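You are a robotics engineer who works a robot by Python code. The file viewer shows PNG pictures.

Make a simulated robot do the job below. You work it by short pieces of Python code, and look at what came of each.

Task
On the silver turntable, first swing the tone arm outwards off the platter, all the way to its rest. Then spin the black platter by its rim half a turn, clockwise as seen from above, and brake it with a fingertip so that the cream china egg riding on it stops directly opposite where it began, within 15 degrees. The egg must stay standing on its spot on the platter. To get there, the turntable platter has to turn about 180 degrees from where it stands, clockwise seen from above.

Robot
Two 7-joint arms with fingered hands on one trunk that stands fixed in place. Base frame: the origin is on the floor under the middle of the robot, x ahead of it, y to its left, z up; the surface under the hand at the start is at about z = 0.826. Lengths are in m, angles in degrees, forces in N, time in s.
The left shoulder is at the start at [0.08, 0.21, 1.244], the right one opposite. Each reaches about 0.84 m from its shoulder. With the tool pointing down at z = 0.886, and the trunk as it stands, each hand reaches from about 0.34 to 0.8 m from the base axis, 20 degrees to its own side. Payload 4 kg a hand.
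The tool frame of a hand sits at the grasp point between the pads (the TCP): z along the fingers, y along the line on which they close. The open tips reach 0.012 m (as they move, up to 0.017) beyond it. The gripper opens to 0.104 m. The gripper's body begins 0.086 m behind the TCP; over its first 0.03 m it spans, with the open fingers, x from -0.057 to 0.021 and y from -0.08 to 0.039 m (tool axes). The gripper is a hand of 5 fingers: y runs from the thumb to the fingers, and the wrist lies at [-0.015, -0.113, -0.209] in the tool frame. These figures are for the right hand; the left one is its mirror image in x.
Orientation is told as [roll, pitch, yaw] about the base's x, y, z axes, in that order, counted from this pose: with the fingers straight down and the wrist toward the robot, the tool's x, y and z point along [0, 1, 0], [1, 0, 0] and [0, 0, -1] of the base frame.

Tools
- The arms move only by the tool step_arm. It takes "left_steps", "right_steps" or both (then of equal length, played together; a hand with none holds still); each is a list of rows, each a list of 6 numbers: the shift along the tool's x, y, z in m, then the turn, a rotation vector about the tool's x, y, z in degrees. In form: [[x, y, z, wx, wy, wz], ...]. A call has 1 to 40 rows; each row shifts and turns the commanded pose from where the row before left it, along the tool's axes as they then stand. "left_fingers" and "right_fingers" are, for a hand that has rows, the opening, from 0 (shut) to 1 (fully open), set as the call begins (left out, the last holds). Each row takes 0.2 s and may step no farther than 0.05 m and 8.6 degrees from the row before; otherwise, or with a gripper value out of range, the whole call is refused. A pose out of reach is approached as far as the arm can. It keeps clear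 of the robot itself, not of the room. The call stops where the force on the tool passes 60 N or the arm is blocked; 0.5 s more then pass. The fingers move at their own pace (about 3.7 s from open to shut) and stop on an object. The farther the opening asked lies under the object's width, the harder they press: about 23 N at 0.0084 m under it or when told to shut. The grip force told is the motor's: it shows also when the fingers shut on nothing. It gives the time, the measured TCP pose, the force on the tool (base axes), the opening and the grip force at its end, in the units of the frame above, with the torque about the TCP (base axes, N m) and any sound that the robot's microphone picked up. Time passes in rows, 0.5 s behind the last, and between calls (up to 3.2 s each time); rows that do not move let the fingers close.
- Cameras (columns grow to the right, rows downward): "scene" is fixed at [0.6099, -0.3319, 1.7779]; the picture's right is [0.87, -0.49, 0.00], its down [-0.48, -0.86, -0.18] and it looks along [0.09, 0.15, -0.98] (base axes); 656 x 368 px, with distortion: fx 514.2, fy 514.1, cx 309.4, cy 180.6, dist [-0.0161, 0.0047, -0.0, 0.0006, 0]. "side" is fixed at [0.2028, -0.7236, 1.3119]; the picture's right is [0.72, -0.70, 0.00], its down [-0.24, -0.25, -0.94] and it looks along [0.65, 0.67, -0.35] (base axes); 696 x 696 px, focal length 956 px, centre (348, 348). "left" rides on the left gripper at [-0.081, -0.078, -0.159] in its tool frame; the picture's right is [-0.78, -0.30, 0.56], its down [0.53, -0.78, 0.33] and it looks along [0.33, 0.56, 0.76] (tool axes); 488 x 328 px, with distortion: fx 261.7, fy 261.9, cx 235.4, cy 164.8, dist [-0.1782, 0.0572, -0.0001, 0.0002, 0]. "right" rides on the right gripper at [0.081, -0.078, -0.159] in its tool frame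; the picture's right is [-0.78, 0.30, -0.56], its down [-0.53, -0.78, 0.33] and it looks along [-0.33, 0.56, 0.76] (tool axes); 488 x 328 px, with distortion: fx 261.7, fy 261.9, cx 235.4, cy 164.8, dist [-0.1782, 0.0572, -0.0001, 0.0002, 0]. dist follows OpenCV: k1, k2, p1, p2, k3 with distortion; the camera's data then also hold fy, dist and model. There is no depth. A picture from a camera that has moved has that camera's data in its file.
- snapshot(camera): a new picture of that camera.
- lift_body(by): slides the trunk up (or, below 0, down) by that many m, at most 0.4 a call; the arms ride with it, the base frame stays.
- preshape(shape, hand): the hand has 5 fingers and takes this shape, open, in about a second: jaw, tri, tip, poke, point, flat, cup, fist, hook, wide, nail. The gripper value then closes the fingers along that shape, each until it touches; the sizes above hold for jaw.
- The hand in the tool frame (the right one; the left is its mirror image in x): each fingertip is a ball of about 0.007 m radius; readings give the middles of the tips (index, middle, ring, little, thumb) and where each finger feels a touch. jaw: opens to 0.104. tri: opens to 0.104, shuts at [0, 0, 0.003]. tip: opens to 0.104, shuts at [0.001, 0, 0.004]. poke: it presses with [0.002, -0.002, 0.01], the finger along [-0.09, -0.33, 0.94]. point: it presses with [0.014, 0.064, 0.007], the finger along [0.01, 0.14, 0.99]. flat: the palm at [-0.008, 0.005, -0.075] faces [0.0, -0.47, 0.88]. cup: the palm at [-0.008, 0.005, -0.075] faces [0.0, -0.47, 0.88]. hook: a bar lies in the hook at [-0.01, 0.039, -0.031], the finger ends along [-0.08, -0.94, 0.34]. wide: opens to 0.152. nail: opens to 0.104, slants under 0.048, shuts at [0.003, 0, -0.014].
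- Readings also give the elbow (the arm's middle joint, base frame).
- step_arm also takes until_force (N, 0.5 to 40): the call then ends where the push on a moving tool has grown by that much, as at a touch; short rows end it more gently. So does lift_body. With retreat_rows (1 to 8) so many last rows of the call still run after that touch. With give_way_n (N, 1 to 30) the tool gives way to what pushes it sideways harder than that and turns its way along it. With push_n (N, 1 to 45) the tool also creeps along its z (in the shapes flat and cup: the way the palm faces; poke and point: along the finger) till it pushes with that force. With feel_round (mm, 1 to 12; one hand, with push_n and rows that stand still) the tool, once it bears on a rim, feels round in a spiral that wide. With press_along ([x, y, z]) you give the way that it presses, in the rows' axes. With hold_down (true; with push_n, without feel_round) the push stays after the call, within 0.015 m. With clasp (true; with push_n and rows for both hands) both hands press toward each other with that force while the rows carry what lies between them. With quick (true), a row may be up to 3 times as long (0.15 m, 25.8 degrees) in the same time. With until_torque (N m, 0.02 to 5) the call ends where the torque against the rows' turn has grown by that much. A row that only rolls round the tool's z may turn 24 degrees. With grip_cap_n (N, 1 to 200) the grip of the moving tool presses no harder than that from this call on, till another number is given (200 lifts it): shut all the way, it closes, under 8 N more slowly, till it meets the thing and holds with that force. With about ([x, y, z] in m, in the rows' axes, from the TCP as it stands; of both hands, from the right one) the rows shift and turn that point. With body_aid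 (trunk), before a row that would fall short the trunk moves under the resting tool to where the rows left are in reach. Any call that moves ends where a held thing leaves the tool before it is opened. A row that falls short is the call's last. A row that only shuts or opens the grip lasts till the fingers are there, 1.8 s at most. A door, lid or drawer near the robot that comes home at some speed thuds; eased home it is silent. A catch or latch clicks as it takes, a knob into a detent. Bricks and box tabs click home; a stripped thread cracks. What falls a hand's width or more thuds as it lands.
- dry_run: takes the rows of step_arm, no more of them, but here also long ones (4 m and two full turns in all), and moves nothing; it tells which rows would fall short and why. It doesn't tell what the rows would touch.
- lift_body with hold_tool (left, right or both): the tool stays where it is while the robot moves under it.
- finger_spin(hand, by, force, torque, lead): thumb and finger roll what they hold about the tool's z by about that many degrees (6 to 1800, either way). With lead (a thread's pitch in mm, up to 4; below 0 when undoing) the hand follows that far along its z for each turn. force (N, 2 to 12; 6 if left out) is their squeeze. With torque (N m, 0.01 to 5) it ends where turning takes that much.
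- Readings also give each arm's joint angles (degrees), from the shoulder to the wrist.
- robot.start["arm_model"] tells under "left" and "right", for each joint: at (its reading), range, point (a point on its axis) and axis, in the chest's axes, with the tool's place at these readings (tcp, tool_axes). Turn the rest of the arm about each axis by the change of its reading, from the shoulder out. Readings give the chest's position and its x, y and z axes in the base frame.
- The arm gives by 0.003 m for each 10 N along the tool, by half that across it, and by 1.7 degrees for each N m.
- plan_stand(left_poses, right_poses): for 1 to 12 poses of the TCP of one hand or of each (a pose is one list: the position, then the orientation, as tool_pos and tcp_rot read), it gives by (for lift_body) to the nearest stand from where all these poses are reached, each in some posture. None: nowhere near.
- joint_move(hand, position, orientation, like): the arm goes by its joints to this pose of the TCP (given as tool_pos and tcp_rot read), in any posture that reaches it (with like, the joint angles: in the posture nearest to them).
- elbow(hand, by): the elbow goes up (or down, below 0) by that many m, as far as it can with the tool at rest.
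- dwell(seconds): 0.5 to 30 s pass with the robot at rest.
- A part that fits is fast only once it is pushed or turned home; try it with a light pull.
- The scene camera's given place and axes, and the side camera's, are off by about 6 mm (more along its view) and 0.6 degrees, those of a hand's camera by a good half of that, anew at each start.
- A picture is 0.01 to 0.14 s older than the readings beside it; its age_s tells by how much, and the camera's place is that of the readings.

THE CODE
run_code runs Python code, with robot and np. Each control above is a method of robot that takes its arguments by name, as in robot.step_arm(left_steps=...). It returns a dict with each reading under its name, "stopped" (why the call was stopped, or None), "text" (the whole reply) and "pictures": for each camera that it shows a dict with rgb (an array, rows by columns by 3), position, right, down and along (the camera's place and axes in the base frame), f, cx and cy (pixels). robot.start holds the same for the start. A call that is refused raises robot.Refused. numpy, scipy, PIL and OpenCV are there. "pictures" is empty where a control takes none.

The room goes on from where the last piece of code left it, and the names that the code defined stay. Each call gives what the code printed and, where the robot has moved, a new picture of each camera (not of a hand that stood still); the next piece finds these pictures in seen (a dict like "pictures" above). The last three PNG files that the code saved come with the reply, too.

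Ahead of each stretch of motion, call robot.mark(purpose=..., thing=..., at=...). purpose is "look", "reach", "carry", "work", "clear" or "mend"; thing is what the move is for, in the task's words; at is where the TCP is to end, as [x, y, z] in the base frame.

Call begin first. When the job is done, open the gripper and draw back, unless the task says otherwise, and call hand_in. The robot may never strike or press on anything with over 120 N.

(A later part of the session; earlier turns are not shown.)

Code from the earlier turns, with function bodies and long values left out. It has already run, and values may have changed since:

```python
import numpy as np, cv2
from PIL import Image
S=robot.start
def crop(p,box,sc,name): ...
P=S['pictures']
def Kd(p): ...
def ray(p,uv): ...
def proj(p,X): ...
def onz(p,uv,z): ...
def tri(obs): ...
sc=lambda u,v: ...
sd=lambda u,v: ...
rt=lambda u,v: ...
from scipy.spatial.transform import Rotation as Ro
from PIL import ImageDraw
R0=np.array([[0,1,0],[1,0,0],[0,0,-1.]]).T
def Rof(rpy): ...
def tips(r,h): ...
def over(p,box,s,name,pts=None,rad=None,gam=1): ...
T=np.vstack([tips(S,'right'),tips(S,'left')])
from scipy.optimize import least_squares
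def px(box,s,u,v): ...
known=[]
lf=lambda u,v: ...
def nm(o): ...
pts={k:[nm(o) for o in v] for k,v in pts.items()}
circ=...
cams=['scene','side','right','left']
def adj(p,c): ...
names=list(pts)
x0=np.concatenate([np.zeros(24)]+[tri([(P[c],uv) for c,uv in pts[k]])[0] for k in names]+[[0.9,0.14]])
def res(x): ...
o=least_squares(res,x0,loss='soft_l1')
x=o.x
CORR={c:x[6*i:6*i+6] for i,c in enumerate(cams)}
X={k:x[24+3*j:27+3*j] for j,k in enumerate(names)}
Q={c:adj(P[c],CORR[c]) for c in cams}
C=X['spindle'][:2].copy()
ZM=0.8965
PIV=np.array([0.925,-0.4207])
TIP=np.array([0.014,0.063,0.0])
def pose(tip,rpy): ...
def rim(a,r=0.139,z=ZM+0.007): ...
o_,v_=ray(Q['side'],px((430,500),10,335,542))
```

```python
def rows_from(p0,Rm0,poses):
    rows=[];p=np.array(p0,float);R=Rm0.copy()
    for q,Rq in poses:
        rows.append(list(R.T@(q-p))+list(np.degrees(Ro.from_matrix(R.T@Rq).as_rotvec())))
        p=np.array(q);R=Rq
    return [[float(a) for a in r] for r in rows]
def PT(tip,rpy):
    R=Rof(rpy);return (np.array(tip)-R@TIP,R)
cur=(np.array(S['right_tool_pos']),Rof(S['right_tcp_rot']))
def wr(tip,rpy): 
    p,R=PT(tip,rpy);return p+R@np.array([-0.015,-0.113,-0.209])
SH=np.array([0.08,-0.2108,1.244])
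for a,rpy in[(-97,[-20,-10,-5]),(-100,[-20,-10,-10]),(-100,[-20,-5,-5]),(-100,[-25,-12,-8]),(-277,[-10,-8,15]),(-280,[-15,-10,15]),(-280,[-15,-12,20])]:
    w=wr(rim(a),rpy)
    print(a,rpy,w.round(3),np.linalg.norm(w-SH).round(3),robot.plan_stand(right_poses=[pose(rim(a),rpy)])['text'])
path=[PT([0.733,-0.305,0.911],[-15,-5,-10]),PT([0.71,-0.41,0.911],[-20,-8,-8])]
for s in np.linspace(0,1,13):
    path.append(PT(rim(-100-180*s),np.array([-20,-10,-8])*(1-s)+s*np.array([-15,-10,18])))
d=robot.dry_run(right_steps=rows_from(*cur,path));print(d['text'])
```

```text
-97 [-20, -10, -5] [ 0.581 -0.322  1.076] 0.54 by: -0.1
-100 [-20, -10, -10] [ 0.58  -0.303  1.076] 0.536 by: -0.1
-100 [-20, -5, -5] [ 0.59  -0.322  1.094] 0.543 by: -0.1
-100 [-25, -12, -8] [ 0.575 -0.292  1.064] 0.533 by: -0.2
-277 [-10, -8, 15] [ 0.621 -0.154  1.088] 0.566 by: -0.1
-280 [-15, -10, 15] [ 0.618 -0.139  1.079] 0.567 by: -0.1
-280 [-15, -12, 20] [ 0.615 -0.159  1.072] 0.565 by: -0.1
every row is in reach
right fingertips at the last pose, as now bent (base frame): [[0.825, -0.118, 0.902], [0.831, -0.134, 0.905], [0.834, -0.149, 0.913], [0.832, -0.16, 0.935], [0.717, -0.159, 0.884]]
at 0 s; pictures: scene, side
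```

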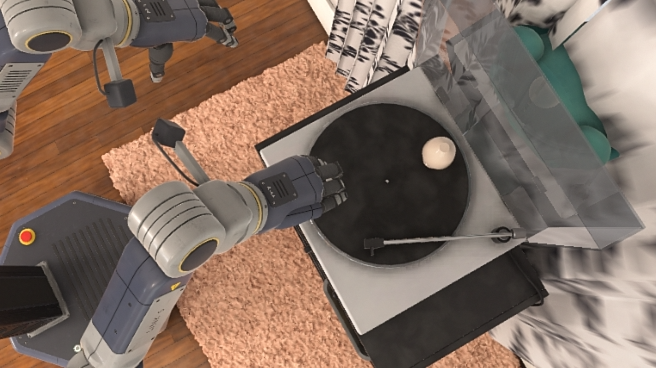

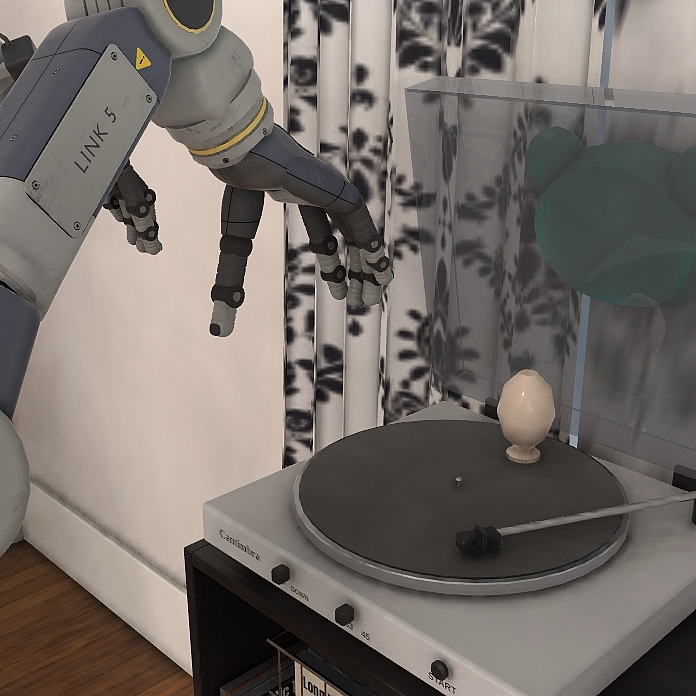

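```python
AM=S['arm_model']['right']
def fk(q,r=S):
    Rm=np.eye(3);t=np.zeros(3);J=[]
    for a0,pt,ax,qq in zip(AM['at'],AM['point'],AM['axis'],q):
        pt=np.array(pt);ax=np.array(ax)/np.linalg.norm(ax)
        J.append(Rm@pt+t)
        Ri=Ro.from_rotvec(ax*np.radians(qq-a0)).as_matrix()
        t=t+Rm@(pt-Ri@pt);Rm=Rm@Ri
    Rc=np.array(r['chest axes']).T;pc=np.array(r['chest position'])
    return pc+Rc@(Rm@AM['tcp']+t),Rc@Rm@np.array(AM['tool_axes']).T,pc+np.array(J)@Rc.T
def ik(p,R,q0):
    lo,hi=np.array(AM['range']).T
    def f(q):
        a,b,_=fk(q);return np.r_[(a-p)*1000,np.degrees(Ro.from_matrix(b@R.T).as_rotvec())*3,(q-q0)*0.02]
    o=least_squares(f,q0,bounds=(lo,hi));return o.x,np.linalg.norm(o.fun[:3])
q=np.array(AM['at'])
for p_,R_ in path:
    q,e=ik(p_,R_,q);J=fk(q)[2];print(q.round(0),round(e,1),J[3].round(3),J[5].round(3))
```

```text
[ 28.  49. -47.  64.   4. -67.  23.] 0.0 [ 0.265 -0.325  1.037] [ 0.546 -0.246  1.104]
[ 42.  45. -48.  67.   5. -58.  10.] 0.0 [ 0.222 -0.358  1.024] [ 0.515 -0.338  1.091]
[ 29.  54. -46.  47.   4. -49.  18.] 0.0 [ 0.278 -0.338  1.057] [ 0.577 -0.31   1.076]
[ 35.  48. -48.  60.   4. -53.  15.] 0.0 [ 0.245 -0.346  1.032] [ 0.54  -0.309  1.077]
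[ 40.  42. -50.  71.   3. -56.  12.] 0.0 [ 0.217 -0.344  1.012] [ 0.507 -0.298  1.077]
[ 42.  37. -51.  79.   2. -59.  11.] 0.0 [ 0.196 -0.337  0.997] [ 0.48  -0.281  1.077]
[ 43.  34. -53.  84.   0. -61.  11.] 0.0 [ 0.183 -0.328  0.988] [ 0.462 -0.258  1.077]
[ 41.  32. -54.  87.  -1. -63.  12.] 0.0 [ 0.181 -0.32   0.983] [ 0.453 -0.232  1.078]
[ 37.  32. -55.  87.  -2. -63.  14.] 0.0 [ 0.189 -0.315  0.984] [ 0.454 -0.206  1.078]
[ 32.  35. -55.  84.  -1. -63.  17.] 0.0 [ 0.207 -0.31   0.991] [ 0.464 -0.18   1.078]
[ 26.  38. -54.  78.   0. -62.  19.] 0.0 [ 0.232 -0.304  1.002] [ 0.484 -0.159  1.078]
[ 21.  43. -53.  71.   3. -58.  20.] 0.0 [ 0.259 -0.296  1.018] [ 0.511 -0.144  1.079]
[ 16.  49. -52.  60.   8. -53.  18.] 0.0 [ 0.286 -0.285  1.038] [ 0.544 -0.137  1.079]
[ 11.  55. -50.  48.  14. -47.  14.] 0.0 [ 0.311 -0.271  1.062] [ 0.581 -0.139  1.079]
[  6.  62. -47.  31.  22. -38.   5.] 0.0 [ 0.336 -0.25   1.091] [ 0.619 -0.15   1.079]
at 0 s; pictures: none, as the robot has not moved
```

```python
robot.mark(purpose='reach',thing='tone arm',at=[float(a) for a in PT([0.736,-0.302,0.911],[-15,-3,-12])[0]])
r=robot.preshape(shape='point',hand='right');print(r['text'])
def snap(c):
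    s=robot.snapshot(camera=c);p=s['pictures'][c]
    return adj(p,CORR[c]) if c in('scene','side') else p
over(snap('side'),(170,100,430,350),4,'a.png',tips(r,'right'),0.007,0.7)
```

```text
clock: 1.6
left_tool_pos: [0.6131, 0.0219, 1.0953]
left_tcp_rot: [0.1, -0.2, 0.1]
left_ft_force: [-0.4, -0.1, -0.1]
left_torque: [0.03, -0.01, -0.03]
left_grip_width: 0.1036
left_grasp_force: 0.0
left_shape: jaw
left_fingertips: [[-0.0066, 0.0579, 0.0029], [0.0113, 0.059, 0.004], [0.0284, 0.0612, 0.0004], [0.0422, 0.0567, -0.0189], [0.0001, -0.0587, 0.0025]]
left_joint angles: [-26.9, 61.3, 8.6, 72.7, -19.7, -97.2, 11.5]
left_elbow: [0.3064, 0.0933, 1.0839]
right_tool_pos: [0.6383, -0.2132, 1.0957]
right_tcp_rot: [0.1, -0.1, -0.1]
right_ft_force: [-0.3, 0.3, -0.3]
right_torque: [-0.01, -0.03, -0.05]
right_grip_width: 0.0
right_grasp_force: 0.0
right_shape: point
right_fingertips: [[0.0135, 0.0628, 0.0012], [-0.0105, -0.0082, -0.0526], [-0.0254, -0.0111, -0.0558], [-0.0386, -0.0106, -0.0621], [0.0186, 0.033, -0.027]]
right_joint angles: [21.9, 66.0, -34.4, 74.7, 27.9, -93.4, 17.2]
right_elbow: [0.3242, -0.3209, 1.1067]
trunk travel left (down, up): [-0.619, 0.221]
chest position: [-0.0036, -0.006, 1.2449]
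chest axes: [[1.0, 0.0003, 0.0028], [-0.0003, 1.0, 0.0041], [-0.0028, -0.0041, 1.0]]
at 2 s; pictures: scene, right, side, a.png
```

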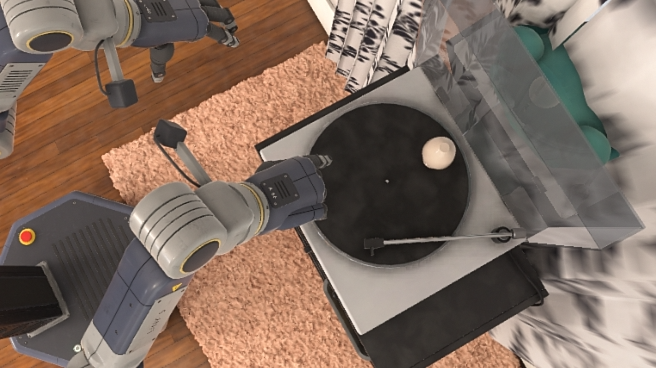

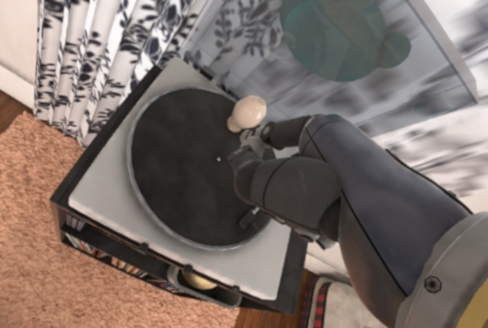

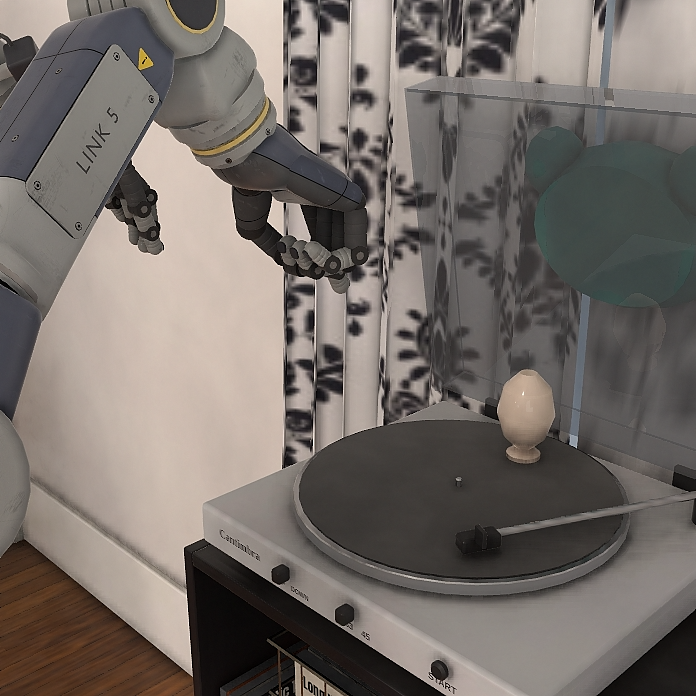

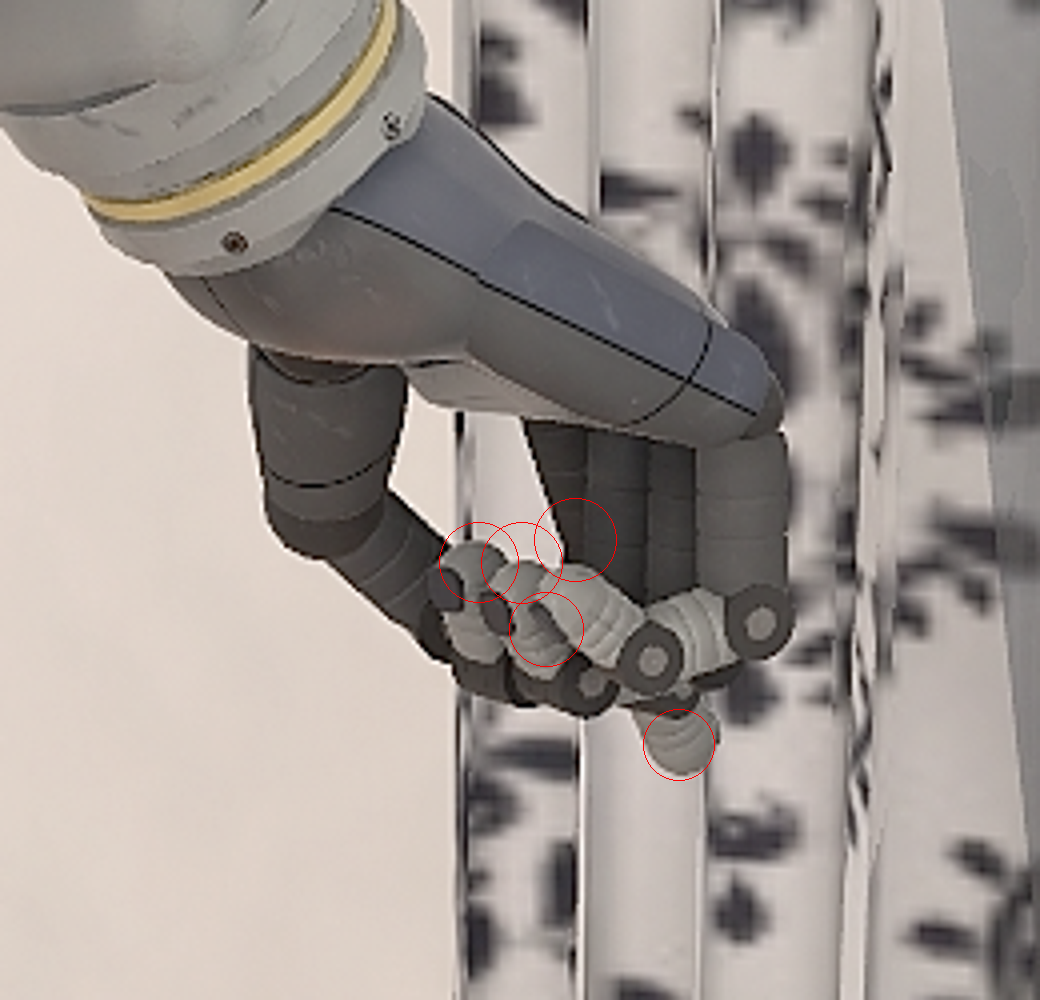

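```python
TIP=np.array(r['right_fingertips'][0])
p0=np.array(r['right_tool_pos']);Rm=Rof(r['right_tcp_rot'])
for n_,uv,xt in[('lPIP',(760,622),-.054),('lDIP',(652,658),-.049),('rDIP',(590,685),-.034),('mDIP',(530,678),-.018),('lMCP',(745,400),-.052),('ltip',(580,600),-.039)]:
    o_,v_=ray(Q['side'],px((170,100),4,*uv));o_=Rm.T@(o_-p0);v_=Rm.T@v_
    print(n_,(o_+v_*(xt-o_[0])/v_[0]).round(4))
s=robot.snapshot(camera='side');print(s['text'])
```

```text
lPIP [-0.054   0.0182 -0.0453]
lDIP [-0.049  -0.0028 -0.042 ]
rDIP [-0.034  -0.0036 -0.0342]
mDIP [-0.018  -0.0034 -0.0322]
lMCP [-0.052   0.0164 -0.0841]
ltip [-0.039  -0.0101 -0.0516]
taken
at 2 s; pictures: none, as the robot has not moved
```

```python
def ease(n):
    t=np.arange(1,n+1)/n;return t*t*(3-2*t)
def bez(Pts,s):
    Pts=[np.array(a,float) for a in Pts]
    while len(Pts)>1: Pts=[a*(1-s)+b*s for a,b in zip(Pts,Pts[1:])]
    return Pts[0]
def armpt(ang,al=0.217,lat=0.0150,z=0.910):
    a=np.radians(ang);u=np.array([np.cos(a),np.sin(a)]);n=np.array([u[1],-u[0]])
    return np.r_[PIV+al*u+lat*n,z]
def show(r):
    print('stopped',r['stopped']);print('\n'.join(l for l in r['text'].split('\n') if not l.startswith(('left','chest axes'))));print('tip',tips(r,'right')[0].round(4))
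def go(r,poses,**k):
    rows=rows_from(r['right_tool_pos'],Rof(r['right_tcp_rot']),poses)
    r2=robot.step_arm(right_steps=rows,**k);show(r2);return r2
t0=tips(r,'right')[0];t1=armpt(151.0,z=0.913);rp0=np.array(r['right_tcp_rot']);RP1=np.array([-13,-5,-10.])
print(t1)
poses=[PT(bez([t0,t1+[0,0,0.11],t1],s),rp0+(RP1-rp0)*min(1,s*1.15)) for s in ease(12)]
robot.mark(purpose='reach',thing='tone arm',at=[float(a) for a in poses[-1][0]])
r=go(r,poses)
over(snap('side'),(380,440,560,600),6,'a.png',tips(r,'right')[:1],0.007,0.6)
over(snap('right'),(170,80,330,220),6,'b.png',None,0.007,0.6)
```

```text
[ 0.74247967 -0.30237702  0.913     ]
stopped None
clock: 5.0
right_tool_pos: [0.6774, -0.3015, 0.9126]
right_tcp_rot: [-13.1, -5.0, -9.9]
right_ft_force: [-0.2, -0.4, -0.4]
right_torque: [0.01, 0.0, -0.02]
right_grip_width: 0.0
right_grasp_force: 0.0
right_shape: point
right_fingertips: [[0.0138, 0.0596, 0.0021], [-0.0103, -0.0072, -0.0578], [-0.026, -0.0104, -0.0629], [-0.0378, -0.0095, -0.067], [0.0181, 0.031, -0.0264]]
right_joint angles: [25.4, 50.3, -44.5, 60.6, 5.0, -65.4, 22.8]
right_elbow: [0.2742, -0.317, 1.0416]
right joints allow a turn about the tool's z of: [70.0, -80.0]
trunk travel left (down, up): [-0.619, 0.221]
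chest position: [-0.0037, -0.006, 1.2449]
tip [ 0.7386 -0.299   0.9126]
at 5 s; pictures: scene, right, side, a.png, b.png
```

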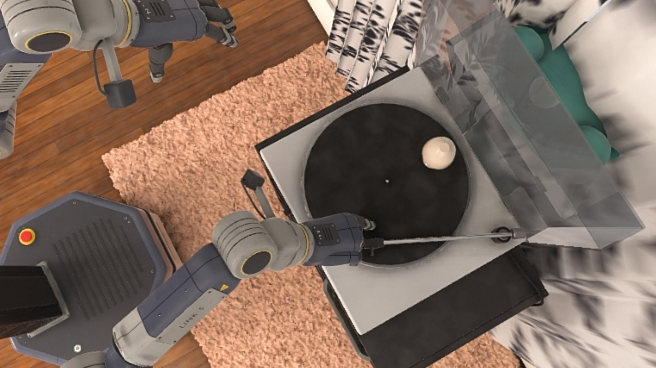

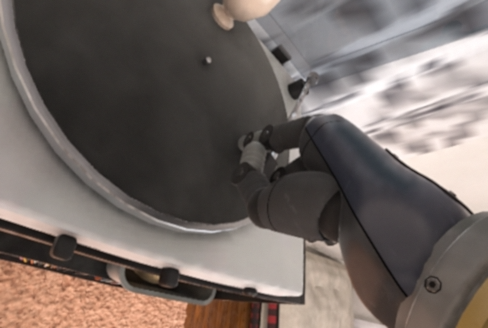

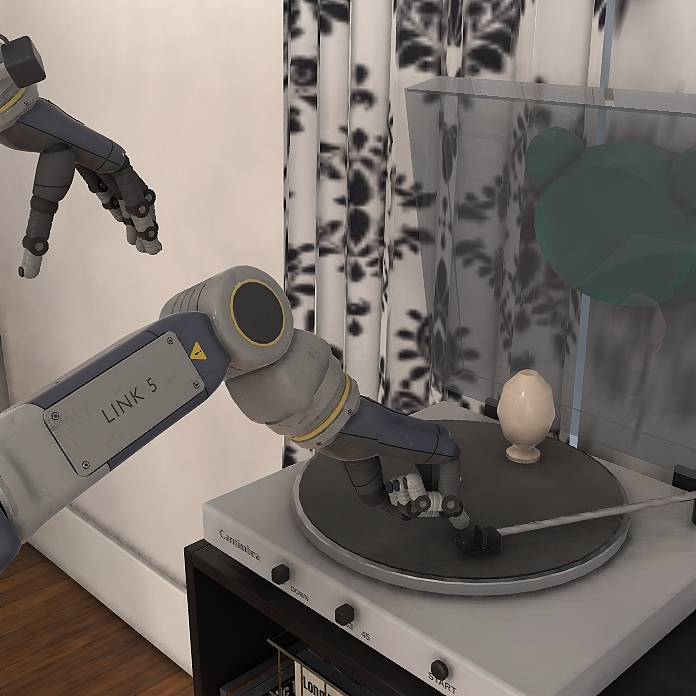

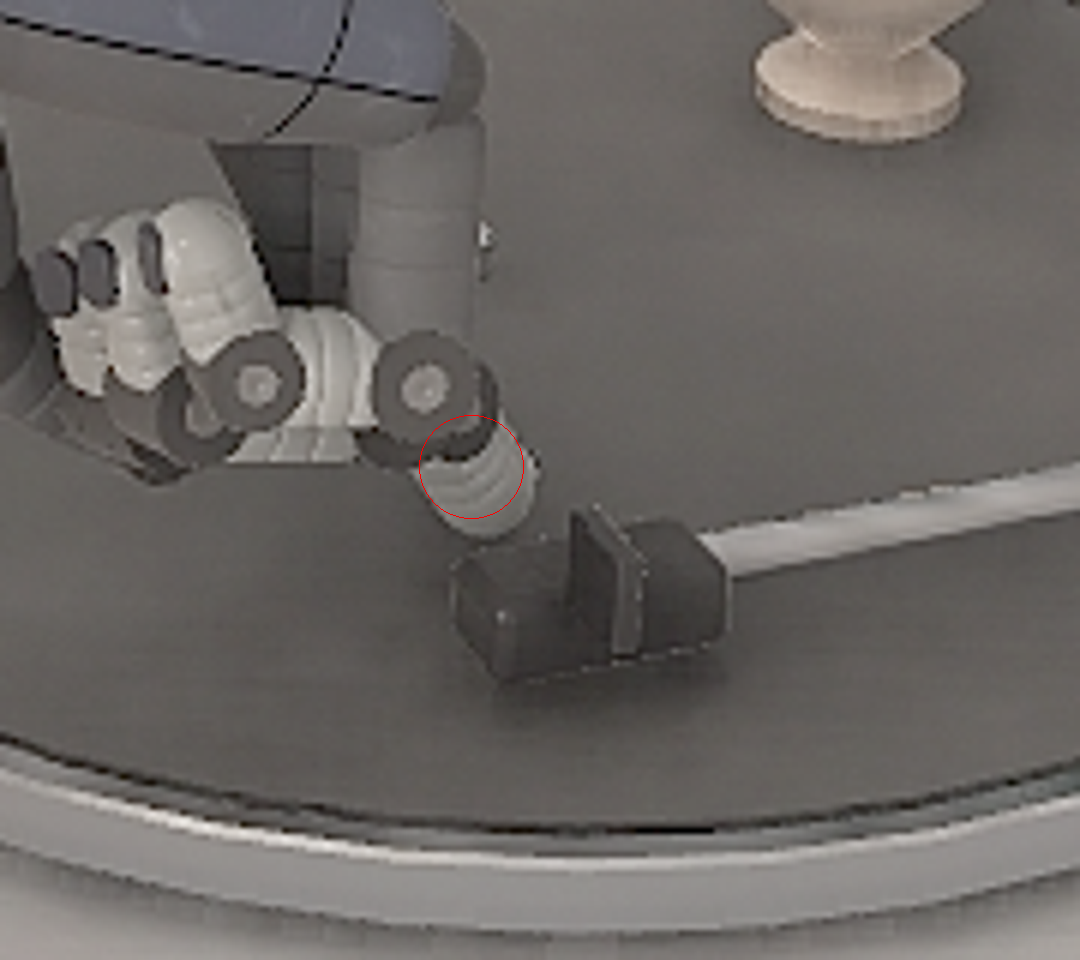

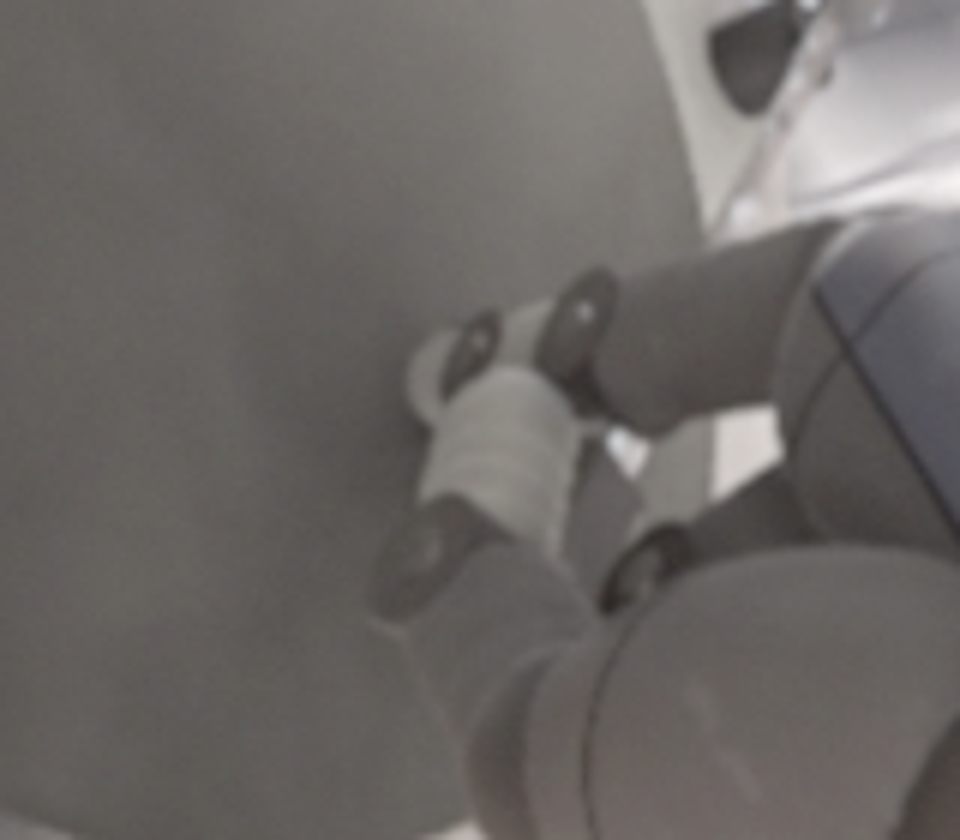

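```python
pic1=dict(seen); r1=r
TIP=np.array(r['right_fingertips'][0])
angs=np.linspace(151.0,186,29)[1:]
poses=[PT(armpt(a,al=0.218,z=0.912),RP1+(np.array([-17,-7,-6.])-RP1)*min(1,(a-151)/29)) for a in angs]
robot.mark(purpose='work',thing='tone arm',at=[float(a) for a in poses[-5][0]])
r=go(r,poses,until_force=2.5)
t=tips(r,'right')[0];print('finger angle',np.degrees(np.arctan2(*(t[:2]-PIV)[::-1]))%360+np.degrees(0.015/0.218))
over(snap('side'),(480,470,696,680),5,'a.png',tips(r,'right')[:1],0.007,0.7)
over(snap('scene'),(330,190,550,350),5,'b.png',tips(r,'right')[:1],0.007,0.7)
```

```text
stopped stopped in row 26 (right hand): the force on the tool changed by as much as was asked; the commanded pose now lies on the row's line, as far along as the tool got
clock: 10.8
right_tool_pos: [0.6464, -0.4145, 0.9081]
right_tcp_rot: [-17.0, -7.1, -5.7]
right_ft_force: [-0.7, 2.4, -0.9]
right_torque: [-0.02, 0.07, 0.15]
right_grip_width: 0.0961
right_grasp_force: 0.1
right_shape: point
right_fingertips: [[0.0142, 0.0617, -0.0004], [-0.0103, -0.0072, -0.0578], [-0.026, -0.0104, -0.0629], [-0.0378, -0.0095, -0.067], [0.0181, 0.031, -0.0264]]
right_touch: [[0.0092, 0.0634, 0.0012], -, -, -, -]
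right_joint angles: [41.4, 46.4, -45.0, 65.7, 10.6, -58.2, 4.5]
right_elbow: [0.2262, -0.3567, 1.0252]
right joints allow a turn about the tool's z of: [100.0, -80.0]
trunk travel left (down, up): [-0.618, 0.222]
chest position: [-0.0044, -0.0052, 1.2438]
stopped in row 26 (right hand): the force on the tool changed by as much as was asked; the commanded pose now lies on the row's line, as far along as the tool got
tip [ 0.7091 -0.407   0.912 ]
finger angle 180.31032878201225
at 11 s; pictures: scene, right, side, a.png, b.png
```

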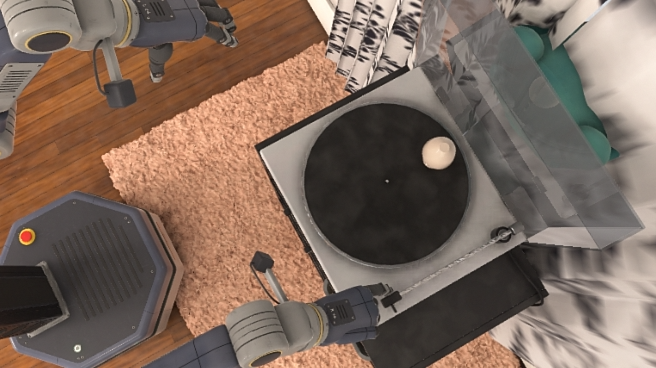

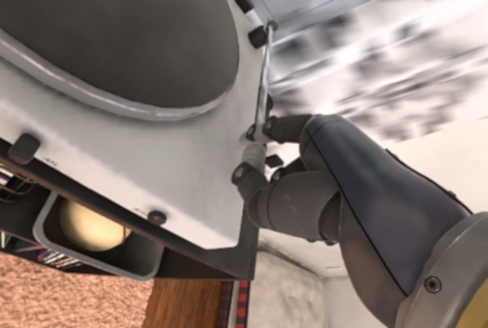

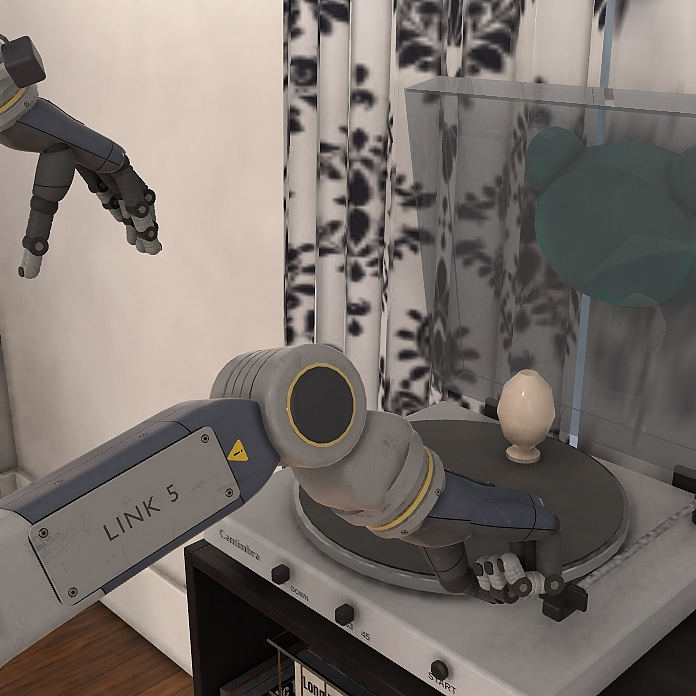

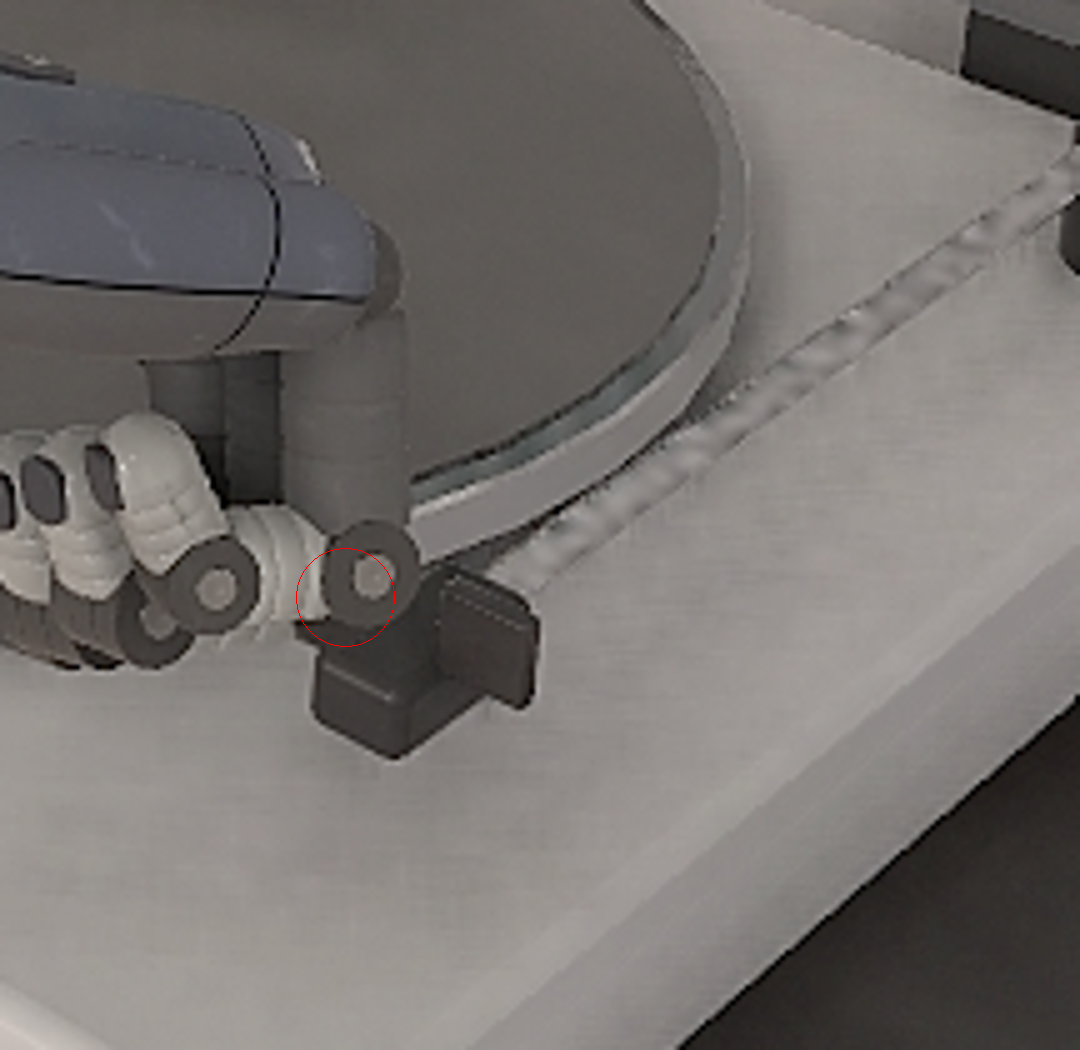

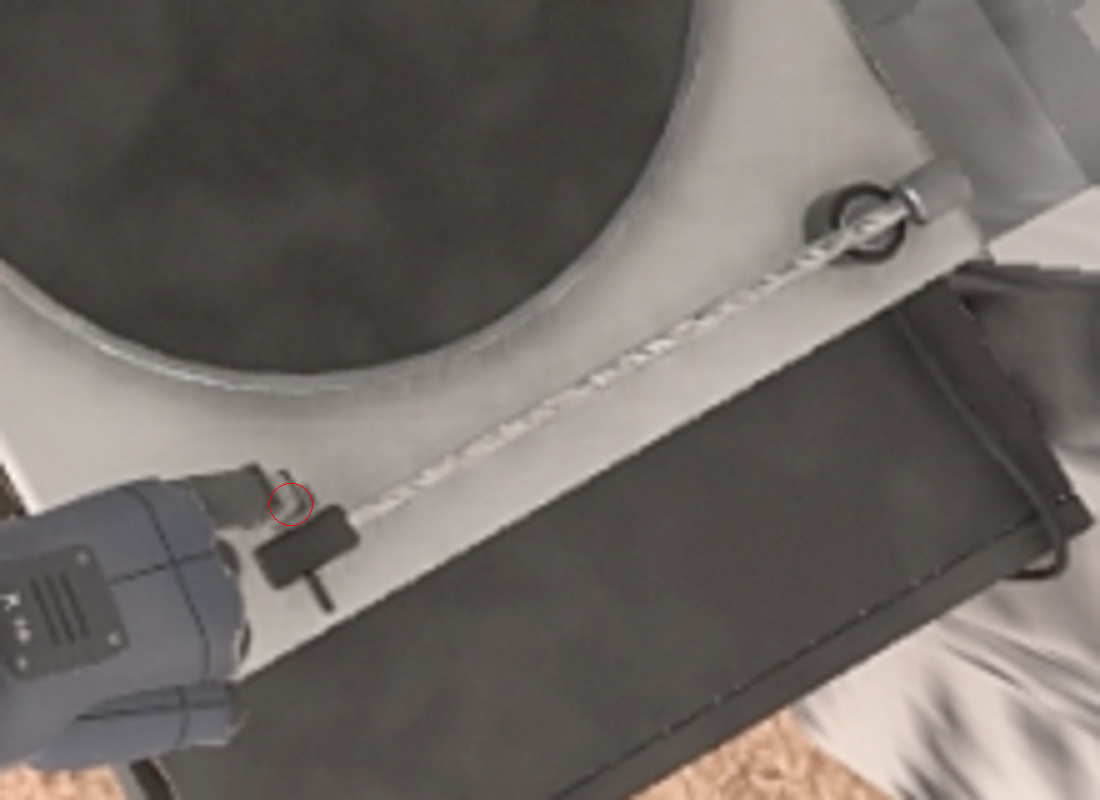

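```python
pic2=dict(seen); r2=r
Rs=Rof(S['right_tcp_rot'])
def adjr(p,r):
    D=Rof(r['right_tcp_rot'])@Rs.T;c=CORR['right'];return adj(p,np.r_[D@c[:3],D@c[3:]])
cp=np.array([rim(a,0.1428,ZM) for a in range(0,360,6)]+[X['spindle'],X['eggbase']])
def vis(p,pts):
    d=pts-p['position'];c=(d@p['along'])/np.linalg.norm(d,axis=1);return pts[c>0.62]
a1=adjr(pic1['right'],r1);a2=adjr(pic2['right'],r2)
over(a1,(0,0,330,260),4,'a.png',vis(a1,cp),None,0.7)
over(a2,(0,0,300,160),4,'b.png',vis(a2,cp),None,0.7)
over(adj(pic2['scene'],CORR['scene']),(290,85,490,280),6,'c.png',cp,None,0.7)
```

```text
at 11 s; pictures: a.png, b.png, c.png
```

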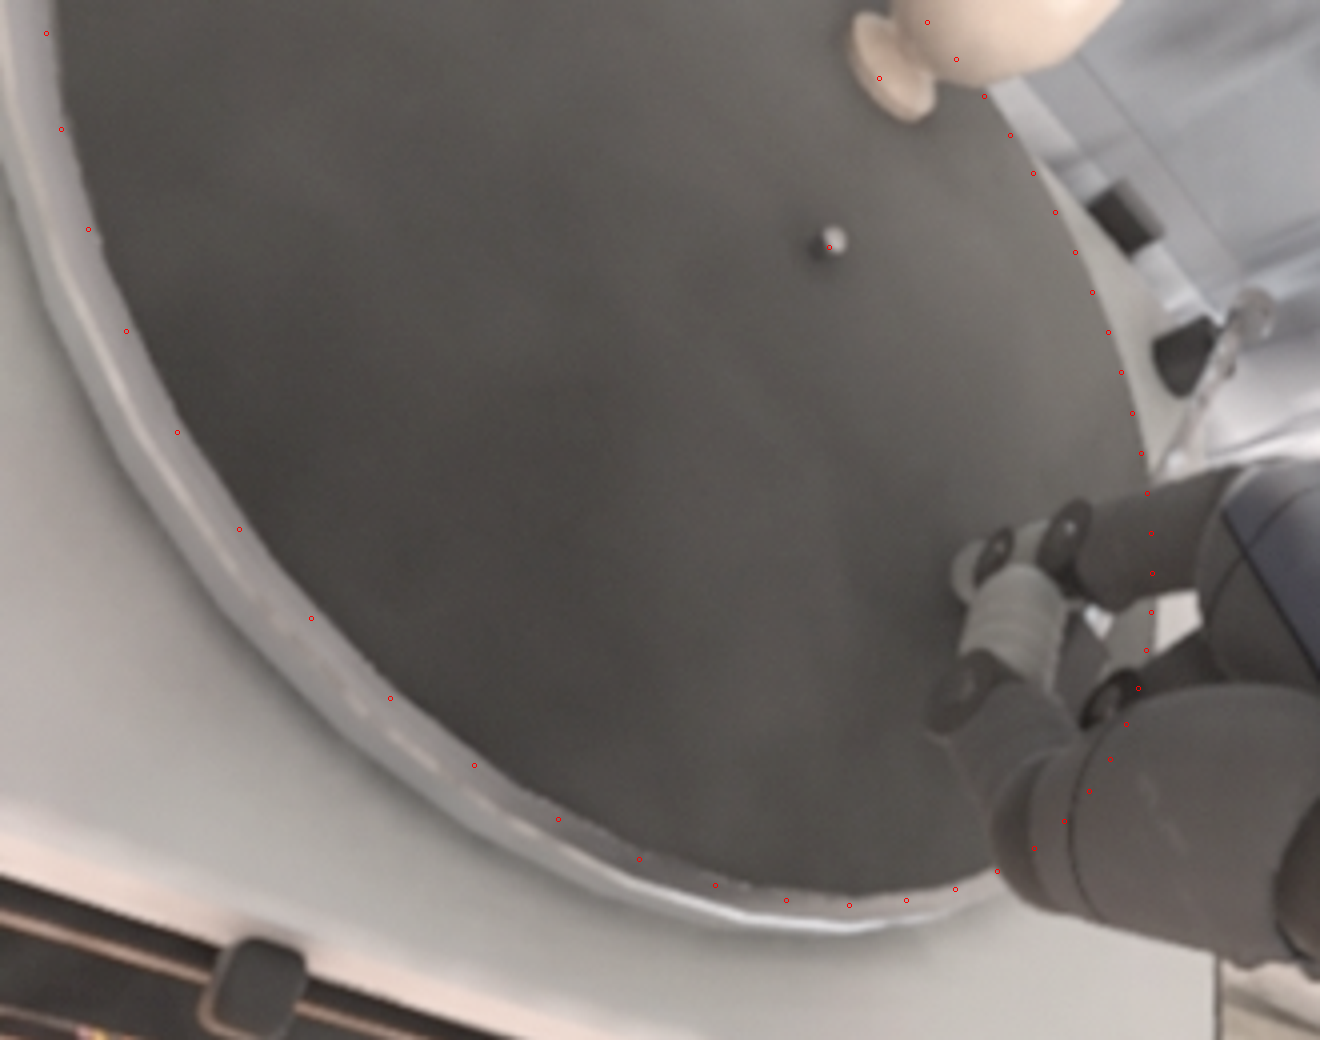

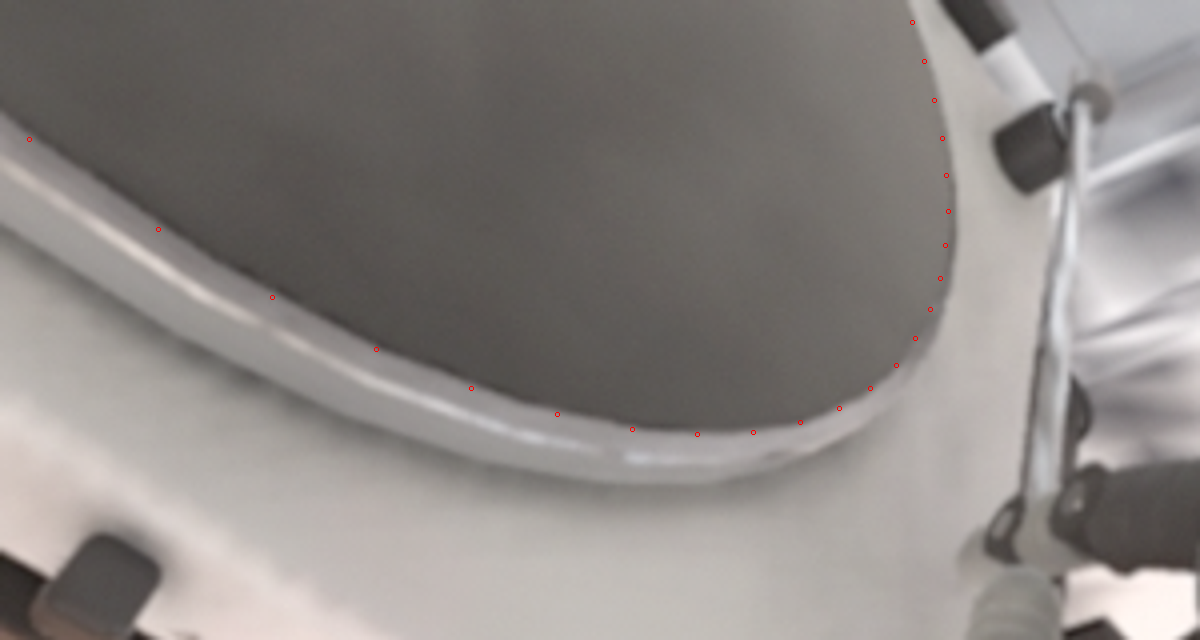

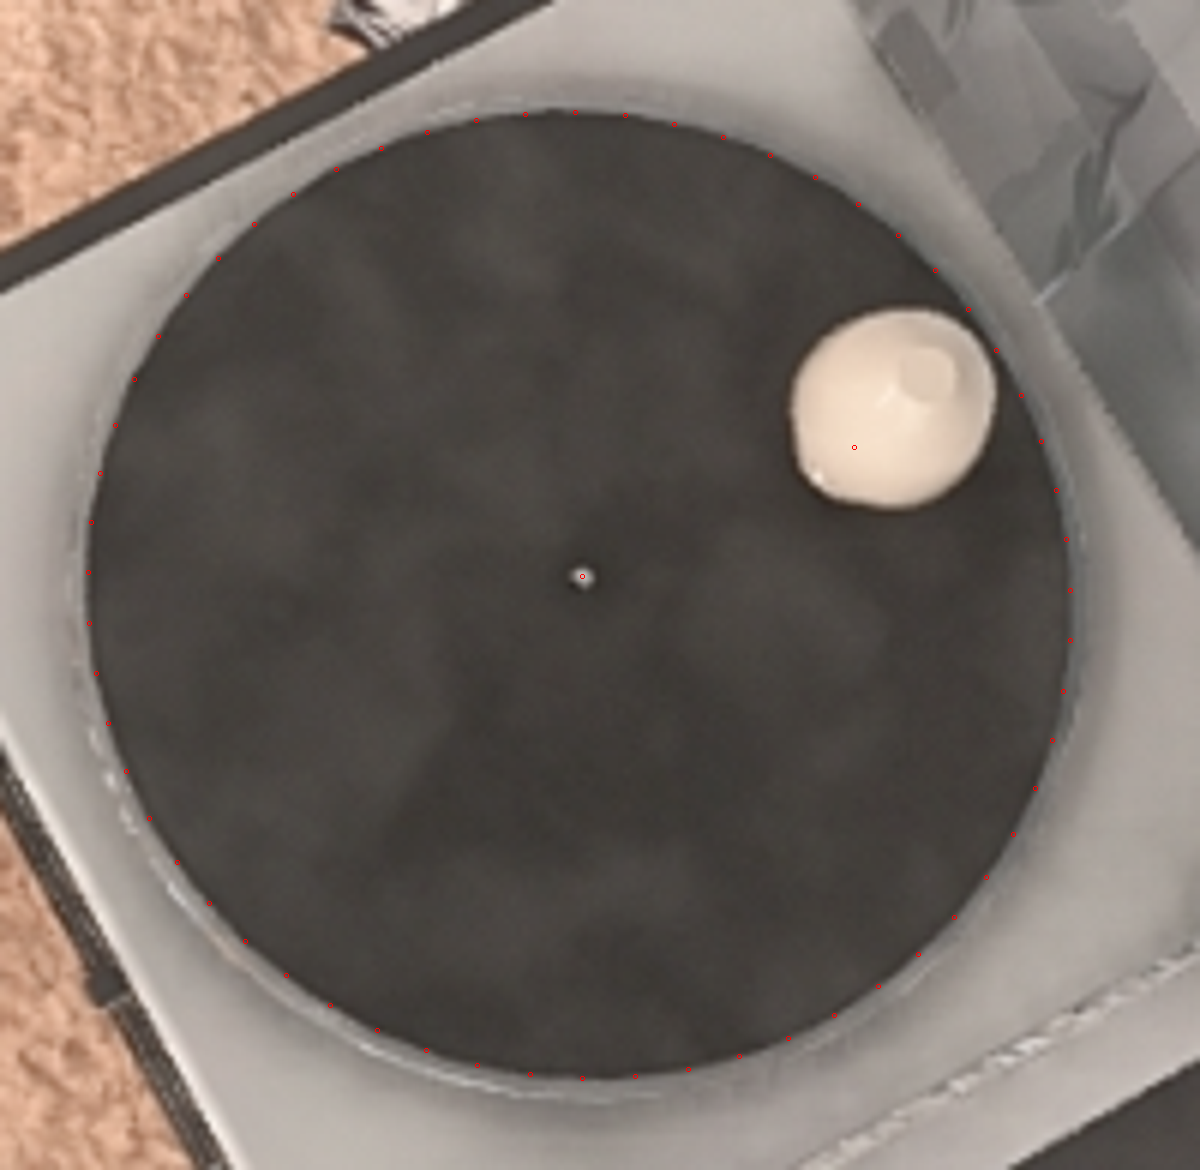

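```python
C=np.array([0.8027,-0.2461]);TIP=np.array([0.0138,0.0615,0.001])
HB=np.array([[-.010,.022,-.033,.009],[-.011,-.003,-.035,.008],[-.028,.021,-.036,.009],[-.027,-.004,-.037,.008],[-.046,.018,-.044,.009],[-.042,-.003,-.043,.008],[.018,.031,-.0265,.008],[.016,.010,-.038,.010],[.012,-.02,-.055,.012],[-.046,.018,-.083,.013],[-.04,-.04,-.11,.02],[-.015,-.06,-.135,.04],[.081,-.078,-.159,.025]])
def clear(p,R,egg):
    W=p+HB[:,:3]@R.T;rr=HB[:,3]
    box=lambda lo,hi:(np.linalg.norm(W-np.clip(W,lo,hi),axis=1)-rr).min()
    return np.round([box([.72,-.426,.908],[.95,-.417,.918]),box([.69,-.432,.905],[.727,-.413,.918]),box([.698,-.449,.915],[.706,-.429,.933]),(W[:,2]-rr).min()-.898,box([*egg,.9],[*egg,.96])-.028],3)
A0=-97.;RPa=np.array([-21,-7,-8.]);RPb=np.array([-12,-9,14.])
t0=np.array(r['right_tool_pos'])+Rof(r['right_tcp_rot'])@TIP;t1=rim(A0,0.1395,0.911);rp0=np.array(r['right_tcp_rot'])
poses=[PT(bez([t0,t0+[0,0.02,0.004],t1+[0,0,0.018],t1],s),rp0+(RPa-rp0)*s) for s in ease(8)]
cl=np.array([clear(*p,X['eggbase'][:2]) for p in poses]);print(cl.min(0))
cl2=np.array([clear(*PT(rim(A0-180*s,.1395,.902),RPa+(RPb-RPa)*s),rim(-3-180*s,.091)[:2]) for s in np.linspace(0,1,30)]);print(cl2.min(0))
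assert cl.min()>0.005 and cl2.min()>0.005
robot.mark(purpose='reach',thing='rim of the black platter',at=[float(a) for a in PT(rim(A0,.1395,.905),RPa)[0]])
r=go(r,poses)
dn=Rof(r['right_tcp_rot']).T@np.array([0,0,-1.])
r=robot.step_arm(right_steps=[[*map(float,dn*0.0015),0,0,0]]*9,until_force=1.5);show(r)
over(snap('side'),(480,430,696,640),5,'a.png',tips(r,'right')[:1],0.007,0.7)
over(snap('scene'),(330,130,550,350),5,'b.png',tips(r,'right')[:1],0.007,0.7)
```

```text
[0.031 0.022 0.026 0.025 0.144]
[0.022 0.021 0.021 0.016 0.04 ]
stopped None
clock: 12.8
right_tool_pos: [0.7215, -0.3881, 0.9108]
right_tcp_rot: [-20.7, -7.0, -8.1]
right_ft_force: [-0.1, 0.1, -0.4]
right_torque: [-0.01, 0.03, -0.01]
right_grip_width: 0.0
right_grasp_force: 0.0
right_shape: point
right_fingertips: [[0.0138, 0.063, 0.0002], [-0.0103, -0.0072, -0.0578], [-0.026, -0.0104, -0.0629], [-0.0378, -0.0095, -0.067], [0.0181, 0.031, -0.0264]]
right_joint angles: [24.8, 58.7, -43.3, 40.9, 5.4, -51.9, 14.6]
right_elbow: [0.2984, -0.3266, 1.0756]
right joints allow a turn about the tool's z of: [50.0, -50.0]
trunk travel left (down, up): [-0.618, 0.222]
chest position: [-0.0041, -0.0053, 1.2438]
tip [ 0.7858 -0.3843  0.9135]
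stopped stopped in row 9 (right hand): the force on the tool changed by as much as was asked; the commanded pose now lies on the row's line, as far along as the tool got
clock: 15.1
right_tool_pos: [0.723, -0.3896, 0.9022]
right_tcp_rot: [-20.7, -7.1, -8.1]
right_ft_force: [-0.1, -0.8, 1.1]
right_torque: [0.01, -0.11, -0.02]
right_grip_width: 0.0
right_grasp_force: 0.1
right_shape: point
right_fingertips: [[0.0138, 0.063, 0.0002], [-0.0103, -0.0072, -0.0578], [-0.026, -0.0104, -0.0629], [-0.0378, -0.0095, -0.067], [0.0181, 0.031, -0.0264]]
right_touch: [[0.0163, 0.0632, 0.0045], -, -, -, -]
right_joint angles: [24.6, 58.2, -43.3, 39.6, 4.9, -50.3, 15.0]
right_elbow: [0.3004, -0.3249, 1.0727]
right joints allow a turn about the tool's z of: [50.0, -50.0]
trunk travel left (down, up): [-0.618, 0.222]
chest position: [-0.0042, -0.0052, 1.2438]
stopped in row 9 (right hand): the force on the tool changed by as much as was asked; the commanded pose now lies on the row's line, as far along as the tool got
tip [ 0.7873 -0.3858  0.905 ]
at 15 s; pictures: scene, right, side, a.png, b.png
```

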